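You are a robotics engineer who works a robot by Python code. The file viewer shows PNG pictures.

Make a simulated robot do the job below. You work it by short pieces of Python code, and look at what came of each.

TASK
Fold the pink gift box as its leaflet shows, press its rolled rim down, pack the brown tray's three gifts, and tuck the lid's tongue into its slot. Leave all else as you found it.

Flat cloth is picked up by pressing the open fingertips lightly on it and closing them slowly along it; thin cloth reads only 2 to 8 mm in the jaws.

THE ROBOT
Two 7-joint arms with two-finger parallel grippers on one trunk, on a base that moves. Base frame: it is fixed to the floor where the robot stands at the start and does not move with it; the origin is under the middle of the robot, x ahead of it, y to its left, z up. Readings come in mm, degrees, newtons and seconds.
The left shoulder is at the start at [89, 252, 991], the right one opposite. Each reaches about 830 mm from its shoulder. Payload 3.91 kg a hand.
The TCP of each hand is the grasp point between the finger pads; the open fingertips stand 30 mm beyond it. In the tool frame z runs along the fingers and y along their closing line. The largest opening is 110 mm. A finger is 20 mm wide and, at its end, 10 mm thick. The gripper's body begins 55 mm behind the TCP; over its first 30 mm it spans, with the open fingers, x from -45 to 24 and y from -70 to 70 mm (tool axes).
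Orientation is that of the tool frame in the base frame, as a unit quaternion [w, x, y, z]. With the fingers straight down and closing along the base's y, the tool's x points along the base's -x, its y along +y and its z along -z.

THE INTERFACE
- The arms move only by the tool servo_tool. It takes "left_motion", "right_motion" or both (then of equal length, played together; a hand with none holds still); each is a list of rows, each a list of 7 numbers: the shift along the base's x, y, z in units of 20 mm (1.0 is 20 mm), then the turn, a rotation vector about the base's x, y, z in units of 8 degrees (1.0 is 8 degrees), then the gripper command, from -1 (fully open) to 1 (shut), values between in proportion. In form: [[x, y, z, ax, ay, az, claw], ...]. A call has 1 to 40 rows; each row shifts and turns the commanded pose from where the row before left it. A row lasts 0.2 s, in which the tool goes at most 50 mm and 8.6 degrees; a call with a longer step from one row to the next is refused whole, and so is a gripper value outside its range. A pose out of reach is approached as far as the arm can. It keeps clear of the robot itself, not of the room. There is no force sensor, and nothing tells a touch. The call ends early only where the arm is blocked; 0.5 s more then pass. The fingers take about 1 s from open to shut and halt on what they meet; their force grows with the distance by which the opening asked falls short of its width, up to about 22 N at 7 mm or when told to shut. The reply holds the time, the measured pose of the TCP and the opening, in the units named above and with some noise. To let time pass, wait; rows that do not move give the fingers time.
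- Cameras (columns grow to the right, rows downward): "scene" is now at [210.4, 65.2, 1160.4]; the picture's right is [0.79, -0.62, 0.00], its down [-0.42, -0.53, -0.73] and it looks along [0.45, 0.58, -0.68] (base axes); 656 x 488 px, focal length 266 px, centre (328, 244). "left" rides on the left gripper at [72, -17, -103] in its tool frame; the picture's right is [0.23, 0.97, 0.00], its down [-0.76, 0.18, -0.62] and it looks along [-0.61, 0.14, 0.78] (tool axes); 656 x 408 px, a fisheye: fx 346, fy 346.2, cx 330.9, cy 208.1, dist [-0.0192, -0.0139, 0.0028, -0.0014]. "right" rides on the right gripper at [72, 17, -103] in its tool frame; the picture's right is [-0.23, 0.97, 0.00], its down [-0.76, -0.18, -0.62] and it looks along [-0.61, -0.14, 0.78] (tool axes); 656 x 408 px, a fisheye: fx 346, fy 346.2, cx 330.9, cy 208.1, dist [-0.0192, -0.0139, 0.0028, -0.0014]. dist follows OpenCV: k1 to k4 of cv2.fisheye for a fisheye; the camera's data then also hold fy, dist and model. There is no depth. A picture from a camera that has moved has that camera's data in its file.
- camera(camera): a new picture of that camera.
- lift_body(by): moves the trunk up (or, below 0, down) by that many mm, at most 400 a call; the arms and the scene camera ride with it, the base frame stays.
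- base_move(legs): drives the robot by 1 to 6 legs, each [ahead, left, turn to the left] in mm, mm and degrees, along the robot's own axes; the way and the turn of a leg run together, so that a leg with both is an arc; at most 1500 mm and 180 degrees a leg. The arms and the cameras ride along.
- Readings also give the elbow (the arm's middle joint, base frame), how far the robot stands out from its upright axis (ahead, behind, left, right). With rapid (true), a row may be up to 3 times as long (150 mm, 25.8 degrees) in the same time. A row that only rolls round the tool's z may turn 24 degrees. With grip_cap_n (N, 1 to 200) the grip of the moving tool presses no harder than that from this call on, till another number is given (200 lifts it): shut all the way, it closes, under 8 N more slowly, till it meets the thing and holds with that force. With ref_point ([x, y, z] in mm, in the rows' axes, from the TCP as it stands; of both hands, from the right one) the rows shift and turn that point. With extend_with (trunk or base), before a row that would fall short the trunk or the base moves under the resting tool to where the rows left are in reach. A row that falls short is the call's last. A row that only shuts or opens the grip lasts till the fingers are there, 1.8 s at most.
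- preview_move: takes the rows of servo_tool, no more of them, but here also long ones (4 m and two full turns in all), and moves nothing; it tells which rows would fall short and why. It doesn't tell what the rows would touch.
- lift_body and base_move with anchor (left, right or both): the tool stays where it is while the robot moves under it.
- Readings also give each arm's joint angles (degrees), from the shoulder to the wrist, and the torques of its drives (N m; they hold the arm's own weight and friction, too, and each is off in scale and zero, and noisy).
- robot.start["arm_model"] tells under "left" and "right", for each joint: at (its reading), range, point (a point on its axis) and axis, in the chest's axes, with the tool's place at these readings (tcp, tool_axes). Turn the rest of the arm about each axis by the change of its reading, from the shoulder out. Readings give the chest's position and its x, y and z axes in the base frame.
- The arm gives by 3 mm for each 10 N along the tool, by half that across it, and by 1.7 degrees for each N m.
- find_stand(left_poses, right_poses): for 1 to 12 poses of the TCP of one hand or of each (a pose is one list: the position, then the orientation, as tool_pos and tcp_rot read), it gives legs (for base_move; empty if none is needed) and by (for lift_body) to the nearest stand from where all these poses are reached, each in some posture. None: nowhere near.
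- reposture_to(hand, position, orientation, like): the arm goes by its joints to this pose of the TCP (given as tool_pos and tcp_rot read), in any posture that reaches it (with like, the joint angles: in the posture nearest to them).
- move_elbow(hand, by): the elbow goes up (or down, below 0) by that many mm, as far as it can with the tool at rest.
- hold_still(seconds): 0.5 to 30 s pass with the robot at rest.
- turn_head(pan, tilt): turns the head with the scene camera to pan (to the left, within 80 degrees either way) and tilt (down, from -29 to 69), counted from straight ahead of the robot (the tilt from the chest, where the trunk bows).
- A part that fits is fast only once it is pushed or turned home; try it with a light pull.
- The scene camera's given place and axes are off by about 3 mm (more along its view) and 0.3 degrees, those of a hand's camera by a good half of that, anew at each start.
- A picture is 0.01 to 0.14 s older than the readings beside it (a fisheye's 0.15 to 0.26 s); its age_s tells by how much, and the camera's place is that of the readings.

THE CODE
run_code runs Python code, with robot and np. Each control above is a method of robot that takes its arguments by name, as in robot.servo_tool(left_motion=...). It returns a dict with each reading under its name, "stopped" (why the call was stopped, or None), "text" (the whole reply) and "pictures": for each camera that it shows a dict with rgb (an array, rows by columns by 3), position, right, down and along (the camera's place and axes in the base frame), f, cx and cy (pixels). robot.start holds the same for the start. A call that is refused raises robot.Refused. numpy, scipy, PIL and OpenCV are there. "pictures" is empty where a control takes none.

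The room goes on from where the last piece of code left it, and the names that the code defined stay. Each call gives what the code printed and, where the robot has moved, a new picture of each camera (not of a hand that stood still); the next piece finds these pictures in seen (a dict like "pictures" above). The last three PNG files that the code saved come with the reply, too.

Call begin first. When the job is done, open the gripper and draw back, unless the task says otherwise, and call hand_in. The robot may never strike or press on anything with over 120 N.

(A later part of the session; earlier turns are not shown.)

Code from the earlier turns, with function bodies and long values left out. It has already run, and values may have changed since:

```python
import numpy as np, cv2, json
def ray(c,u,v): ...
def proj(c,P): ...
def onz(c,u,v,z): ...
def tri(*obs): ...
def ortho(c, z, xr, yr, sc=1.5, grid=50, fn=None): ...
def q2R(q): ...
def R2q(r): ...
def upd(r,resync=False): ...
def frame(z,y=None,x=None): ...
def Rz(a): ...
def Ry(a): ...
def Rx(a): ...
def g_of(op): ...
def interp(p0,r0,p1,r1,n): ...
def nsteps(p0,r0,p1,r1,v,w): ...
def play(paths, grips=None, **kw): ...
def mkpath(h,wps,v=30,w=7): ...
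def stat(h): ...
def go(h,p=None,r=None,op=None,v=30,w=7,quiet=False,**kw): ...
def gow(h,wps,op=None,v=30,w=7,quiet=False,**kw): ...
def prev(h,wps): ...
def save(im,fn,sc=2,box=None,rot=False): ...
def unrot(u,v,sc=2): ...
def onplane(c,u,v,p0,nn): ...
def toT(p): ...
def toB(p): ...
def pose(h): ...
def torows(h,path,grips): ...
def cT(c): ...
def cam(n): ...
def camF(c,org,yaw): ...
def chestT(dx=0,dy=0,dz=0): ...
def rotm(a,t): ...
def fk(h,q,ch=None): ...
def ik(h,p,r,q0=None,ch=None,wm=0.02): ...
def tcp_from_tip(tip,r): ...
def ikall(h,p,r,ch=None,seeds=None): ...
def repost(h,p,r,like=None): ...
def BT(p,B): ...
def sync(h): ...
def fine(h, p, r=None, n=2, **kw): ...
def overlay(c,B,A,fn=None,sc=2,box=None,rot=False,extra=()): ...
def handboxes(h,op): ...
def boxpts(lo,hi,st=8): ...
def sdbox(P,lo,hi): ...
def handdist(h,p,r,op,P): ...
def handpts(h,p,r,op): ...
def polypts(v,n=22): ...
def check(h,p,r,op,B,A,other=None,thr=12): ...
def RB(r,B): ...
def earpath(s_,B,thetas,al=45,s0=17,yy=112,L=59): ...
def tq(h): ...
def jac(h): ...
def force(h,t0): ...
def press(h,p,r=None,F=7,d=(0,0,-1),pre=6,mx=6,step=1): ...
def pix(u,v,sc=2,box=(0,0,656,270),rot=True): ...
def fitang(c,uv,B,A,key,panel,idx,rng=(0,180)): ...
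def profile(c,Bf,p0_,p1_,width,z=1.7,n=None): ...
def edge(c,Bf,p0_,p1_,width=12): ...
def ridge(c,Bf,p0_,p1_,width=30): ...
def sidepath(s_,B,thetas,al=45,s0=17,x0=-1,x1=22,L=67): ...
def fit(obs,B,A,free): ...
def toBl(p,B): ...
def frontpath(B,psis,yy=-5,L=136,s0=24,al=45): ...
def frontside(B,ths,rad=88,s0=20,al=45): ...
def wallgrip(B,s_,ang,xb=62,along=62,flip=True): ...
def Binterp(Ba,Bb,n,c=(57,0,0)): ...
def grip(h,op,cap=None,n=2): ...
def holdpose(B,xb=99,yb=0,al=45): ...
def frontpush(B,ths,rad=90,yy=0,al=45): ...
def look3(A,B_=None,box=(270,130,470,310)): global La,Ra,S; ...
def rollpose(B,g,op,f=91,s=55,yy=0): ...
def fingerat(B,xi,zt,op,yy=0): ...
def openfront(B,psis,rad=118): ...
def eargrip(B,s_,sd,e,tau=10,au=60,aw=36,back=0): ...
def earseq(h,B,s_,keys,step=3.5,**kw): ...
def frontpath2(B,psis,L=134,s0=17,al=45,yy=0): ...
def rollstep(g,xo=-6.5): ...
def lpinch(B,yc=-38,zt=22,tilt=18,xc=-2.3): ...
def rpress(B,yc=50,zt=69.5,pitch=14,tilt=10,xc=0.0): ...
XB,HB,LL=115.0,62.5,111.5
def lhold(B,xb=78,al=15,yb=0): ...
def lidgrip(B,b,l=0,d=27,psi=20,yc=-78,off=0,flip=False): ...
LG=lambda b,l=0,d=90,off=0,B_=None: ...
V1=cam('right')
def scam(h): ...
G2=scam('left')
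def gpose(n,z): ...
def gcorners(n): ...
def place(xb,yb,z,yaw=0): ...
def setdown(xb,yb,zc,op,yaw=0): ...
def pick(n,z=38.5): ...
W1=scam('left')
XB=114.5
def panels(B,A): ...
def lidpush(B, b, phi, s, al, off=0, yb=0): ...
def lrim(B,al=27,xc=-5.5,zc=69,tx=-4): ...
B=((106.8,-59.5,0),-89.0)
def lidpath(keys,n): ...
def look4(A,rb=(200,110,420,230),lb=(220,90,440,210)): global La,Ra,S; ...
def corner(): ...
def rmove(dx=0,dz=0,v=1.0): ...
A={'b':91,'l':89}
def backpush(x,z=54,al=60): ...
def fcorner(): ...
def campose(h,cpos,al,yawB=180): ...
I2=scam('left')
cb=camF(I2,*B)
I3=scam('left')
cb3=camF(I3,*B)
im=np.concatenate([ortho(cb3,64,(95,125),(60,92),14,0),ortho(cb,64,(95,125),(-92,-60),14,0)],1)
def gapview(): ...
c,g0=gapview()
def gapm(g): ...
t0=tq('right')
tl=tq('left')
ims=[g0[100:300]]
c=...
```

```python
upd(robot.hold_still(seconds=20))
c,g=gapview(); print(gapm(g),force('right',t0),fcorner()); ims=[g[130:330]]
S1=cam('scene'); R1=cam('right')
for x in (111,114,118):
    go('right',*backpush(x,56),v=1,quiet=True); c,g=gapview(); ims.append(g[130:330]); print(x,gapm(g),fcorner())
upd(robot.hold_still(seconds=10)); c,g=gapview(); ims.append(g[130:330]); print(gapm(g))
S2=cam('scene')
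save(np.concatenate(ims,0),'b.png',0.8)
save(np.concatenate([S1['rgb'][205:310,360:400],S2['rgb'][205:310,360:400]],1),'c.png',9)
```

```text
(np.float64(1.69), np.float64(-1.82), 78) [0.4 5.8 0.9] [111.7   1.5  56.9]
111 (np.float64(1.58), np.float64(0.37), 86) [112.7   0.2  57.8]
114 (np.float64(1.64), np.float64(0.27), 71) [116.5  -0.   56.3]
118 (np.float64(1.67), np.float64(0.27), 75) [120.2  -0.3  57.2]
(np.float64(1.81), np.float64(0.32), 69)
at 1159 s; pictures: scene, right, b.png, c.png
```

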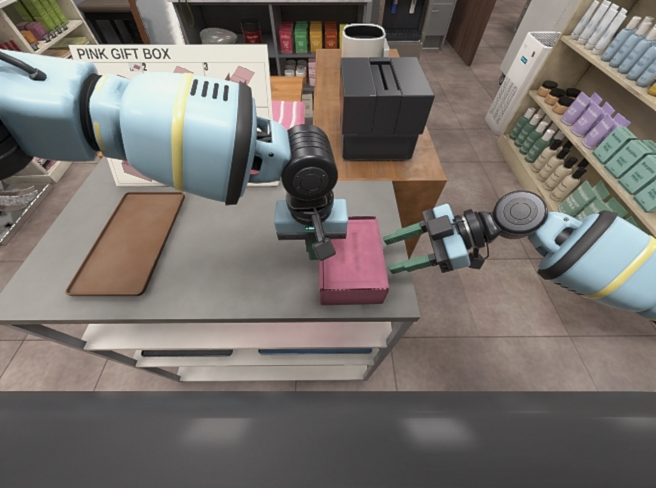

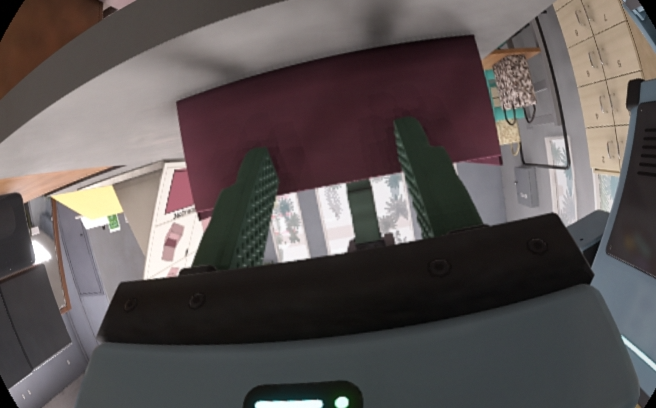

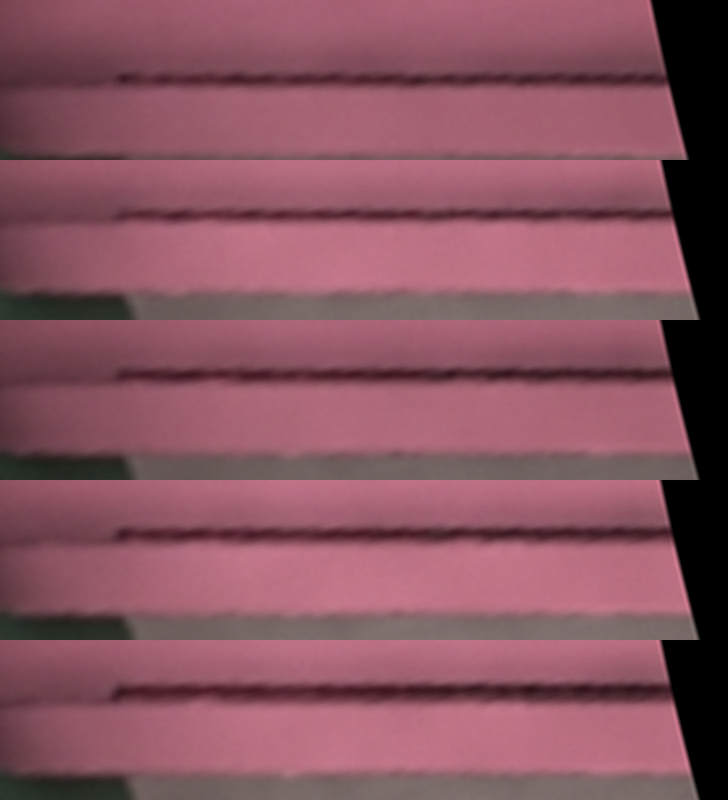

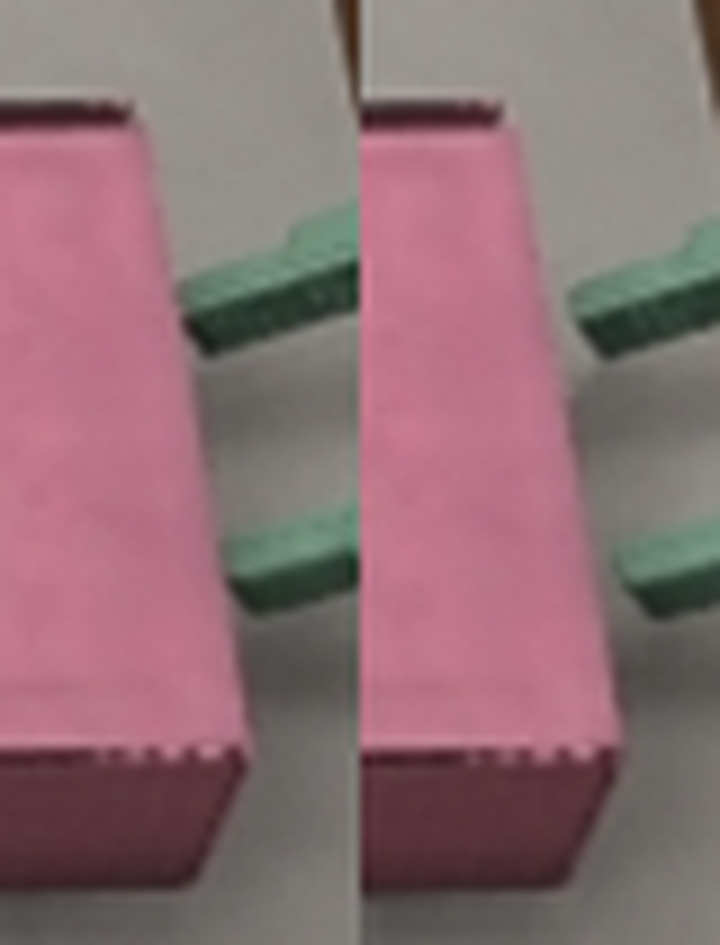

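```python
def gapm2(g):
    pr_=g[:,300:600,1].astype(float).mean(1); i=pr_[:330].argmin(); a_=pr_[i-45:i-32].mean(); b_=pr_[i+32:i+45].mean()
    hi=np.linspace(a_,b_,64); lo=0.25*hi
    return round(float(((hi-pr_[i-32:i+32])/(hi-lo)).sum()/14),2)
print('ref',gapm2(g0),'now',gapm2(g)); ims=[g[130:290]]
for k in range(5):
    upd(robot.hold_still(seconds=15)); c,g=gapview(); ims.append(g[130:290]); print(k,gapm2(g),gapm(g))
save(np.concatenate(ims,0),'b.png',0.8)
```

```text
ref 2.4 now 1.58
0 1.82 (np.float64(1.97), np.float64(0.47), 66)
1 1.88 (np.float64(1.99), np.float64(0.49), 62)
2 1.94 (np.float64(2.02), np.float64(0.49), 61)
3 1.99 (np.float64(2.05), np.float64(0.48), 67)
4 2.01 (np.float64(2.08), np.float64(0.49), 67)
at 1238 s; pictures: scene, b.png
```

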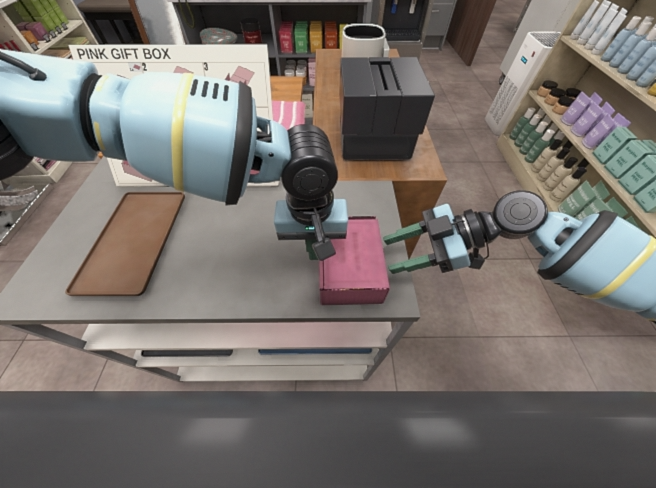

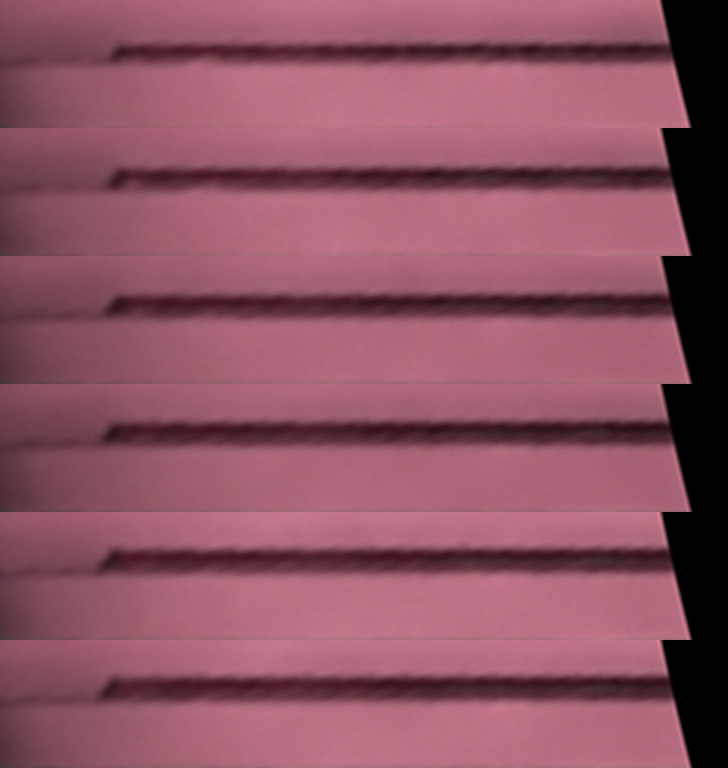

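```python
def lidortho(c,B_,b,phi,sr=(100,124),yr=(-35,35),sc=14):
    h=np.array([XB+HB*np.cos(np.radians(b)),0,1.2+HB*np.sin(np.radians(b))]);u=np.array([np.cos(np.radians(phi)),0,np.sin(np.radians(phi))])
    ss=sr[1]-(np.arange(int((sr[1]-sr[0])*sc))+.5)/sc; ys=yr[1]-(np.arange(int((yr[1]-yr[0])*sc))+.5)/sc
    Sg,Y=np.meshgrid(ss,ys,indexing='ij'); P=h+Sg[...,None]*u+Y[...,None]*np.array([0,1.,0])
    P=BT(P.reshape(-1,3),B_).reshape(P.shape); uv=proj(c,P).astype(np.float32)
    return cv2.remap(c['rgb'],uv[...,0],uv[...,1],cv2.INTER_CUBIC)
Bo=((106.8,-59.5,0),-89.0)
save(np.concatenate([lidortho(W1,Bo,69.5,69.5),lidortho(V1,Bo,0,0)],0),'b.png',1)
save(G2,'c.png',8,(15,140,125,235),rot=True)
```

```text
at 1238 s; pictures: b.png, c.png
```

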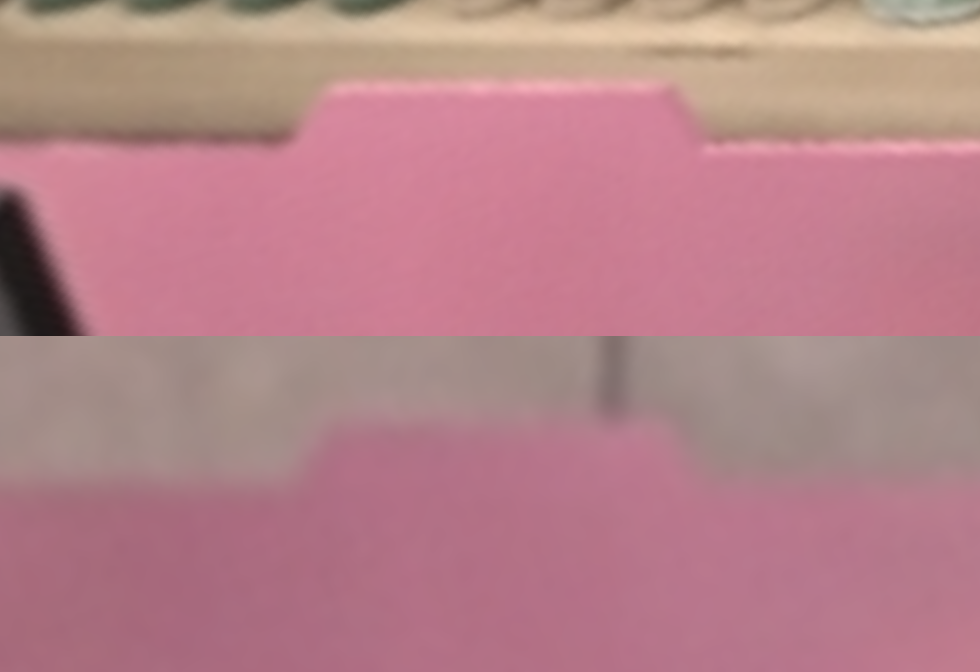

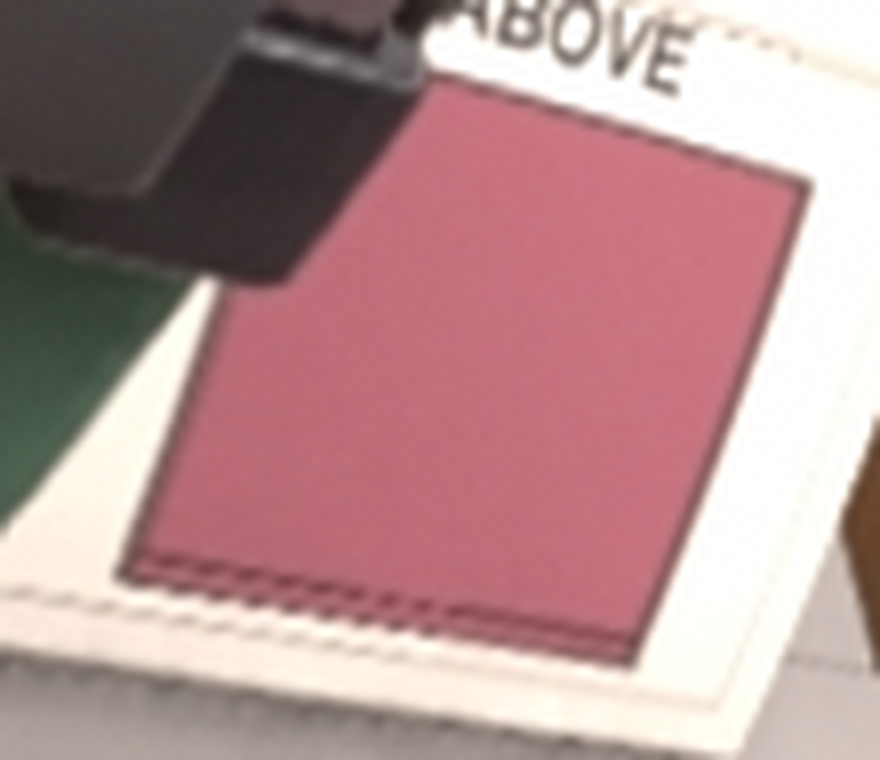

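```python
t0=tq('right')
for x in (114,111,109,107):
    go('right',*backpush(x,56),v=1.5,quiet=True); c,g=gapview(); print(x,gapm2(g),force('right',t0),fcorner())
for k in range(5):
    upd(robot.hold_still(seconds=30)); c,g=gapview(); print('hold',k,gapm2(g),force('right',t0))
ims=[g[130:330]]
go('right',*backpush(120,56),v=1.5,quiet=True); c,g=gapview(); print('released',gapm2(g)); ims.append(g[130:330])
for k in range(4):
    upd(robot.hold_still(seconds=15)); c,g=gapview(); print(k,gapm2(g))
ims.append(g[130:330]); save(np.concatenate(ims,0),'b.png',0.8)
```

```text
114 2.01 [0.4 0.  0. ] [116.   -0.3  57.6]
111 1.59 [ 0.7  3.1 -1. ] [112.8  -1.2  56.2]
109 0.89 [ 0.6  4.2 -0.2] [112.6  -2.3  58.1]
107 0.61 [ 2.2  6.  -0.1] [110.4  -0.4  55.4]
hold 0 0.58 [ 1.2  5.3 -0.1]
hold 1 0.58 [1.2 5.  0. ]
hold 2 0.59 [ 1.2  5.2 -0.3]
hold 3 0.58 [ 1.4  5.3 -0.3]
hold 4 0.57 [ 1.1  5.3 -0.3]
released 0.73
0 1.01
1 1.06
2 1.1
3 1.1
at 1464 s; pictures: scene, b.png
```

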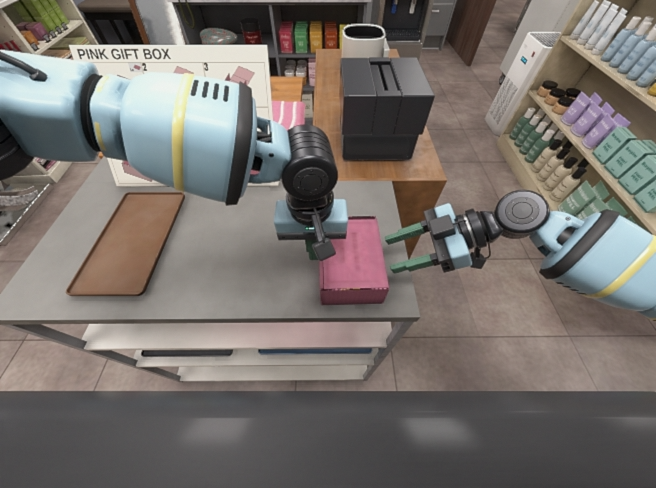

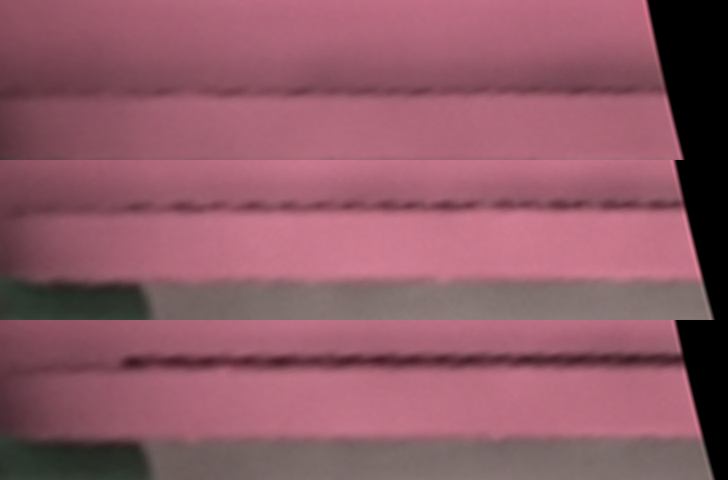

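```python
go('left',*place(-32,0,83),v=3,quiet=True)
gow('right',[(*backpush(140,58,60),5),backpush(200,130,40)],v=15,w=5,quiet=True)
go('left',*place(-35,0,140),v=12,quiet=True)
go('left',*place(40,-35,165),op=110,v=15,quiet=True)
F1=scam('left'); save(F1,'a.png',2,(0,0,656,270),rot=True)
go('right',*backpush(250,190,35),op=110,v=20,quiet=True)
go('left',np.array([70,160,230.]),v=25,quiet=True)
upd(robot.hold_still(seconds=10))
S=cam('scene'); save(S,'c.png',2.6,(0,30,480,340))
Rf=cam('right'); save(Rf,'b.png',4,(200,0,500,200),rot=True)
stat('left');stat('right')
```

```text
left p [ 69.1 159.8 229.7] err [-0.9 -0.2 -0.3] rerr [-0.  -0.2  0.1] open 109.9 j [ 148.8   50.5 -110.3  119.   108.9  -84.6   65.4]
right p [ 111.5 -337.8  209.5] err [-0.1 -2.9  0.7] rerr [-0.   0.2  0.1] open 109.8 j [ 97.6  64.2 -57.3 106.1 112.7 -84.  -49.9]
at 1487 s; pictures: scene, right, left, a.png, c.png, b.png
```

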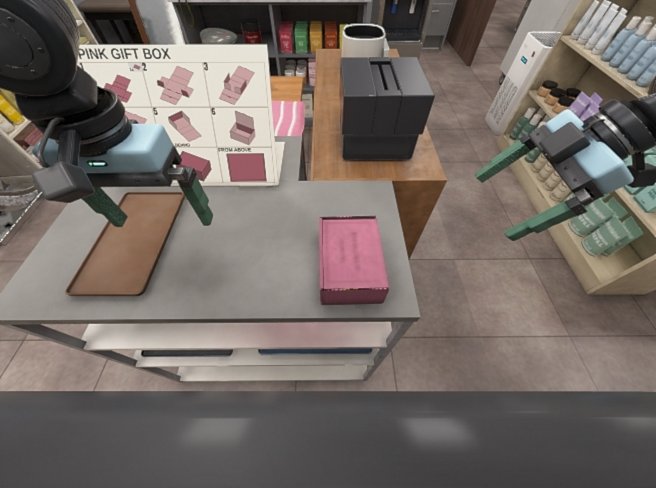

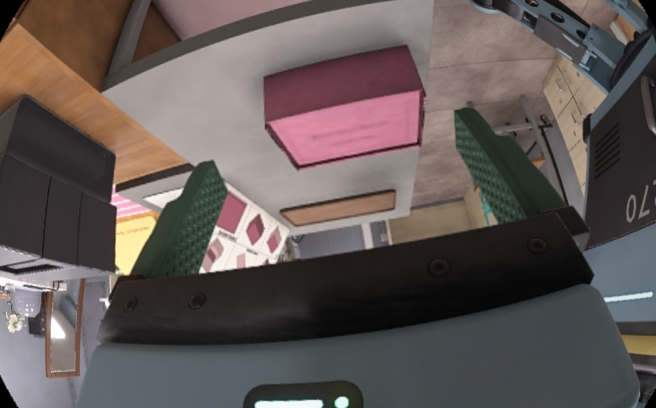

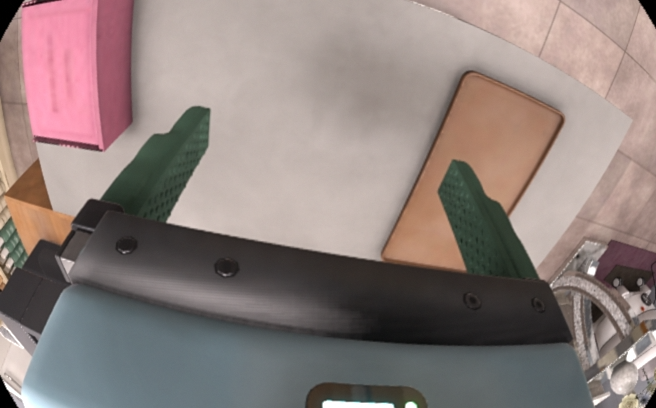

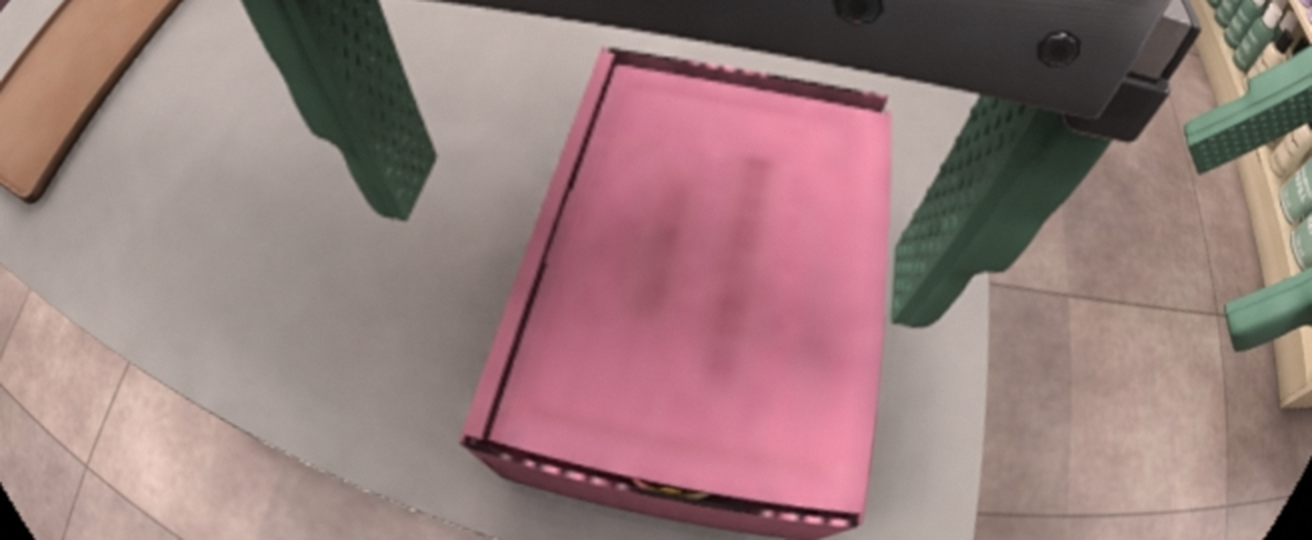

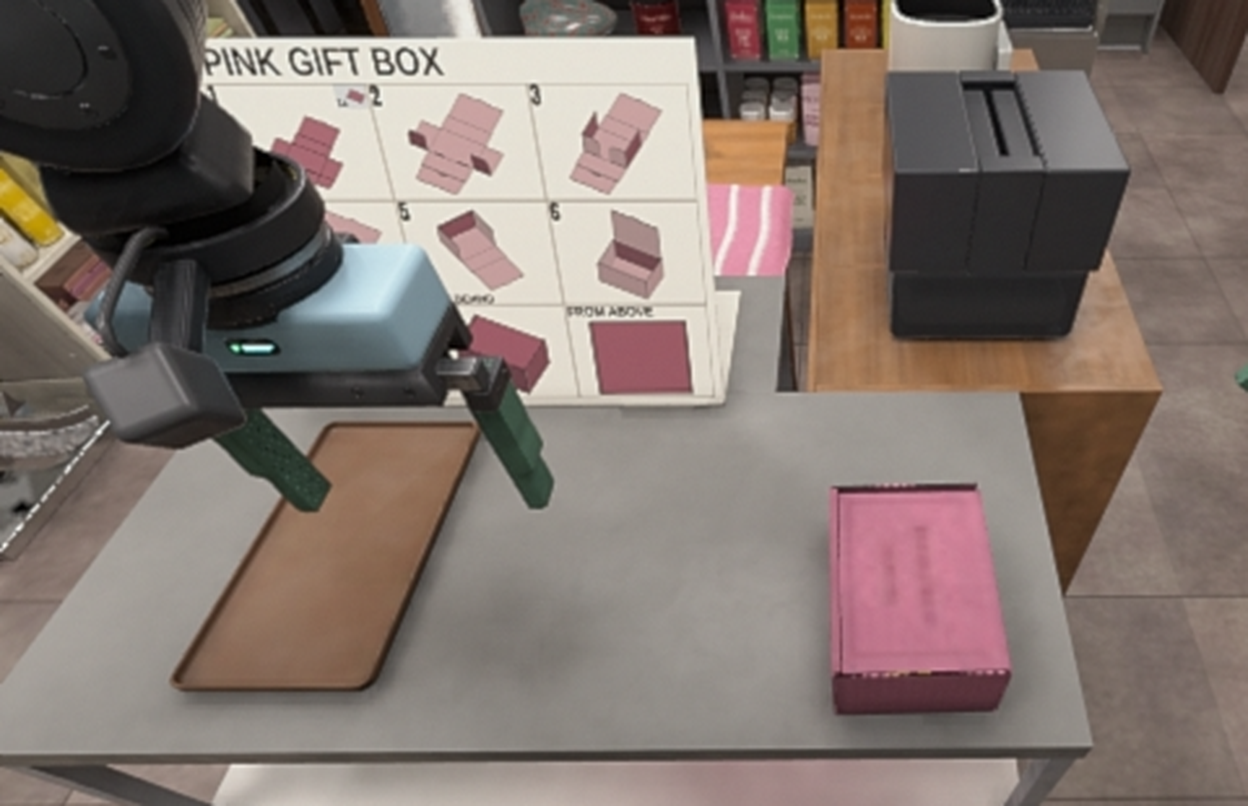

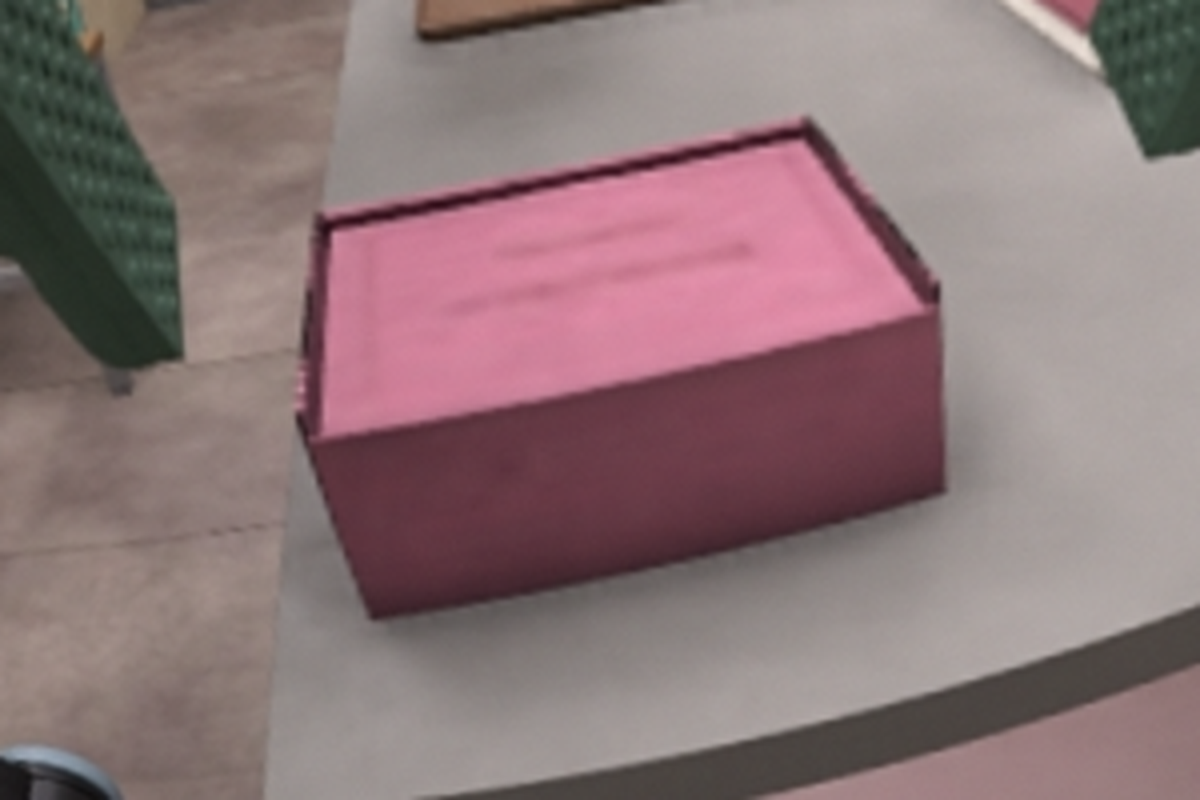

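Request:
hand_in()

```text
Handed in.
```

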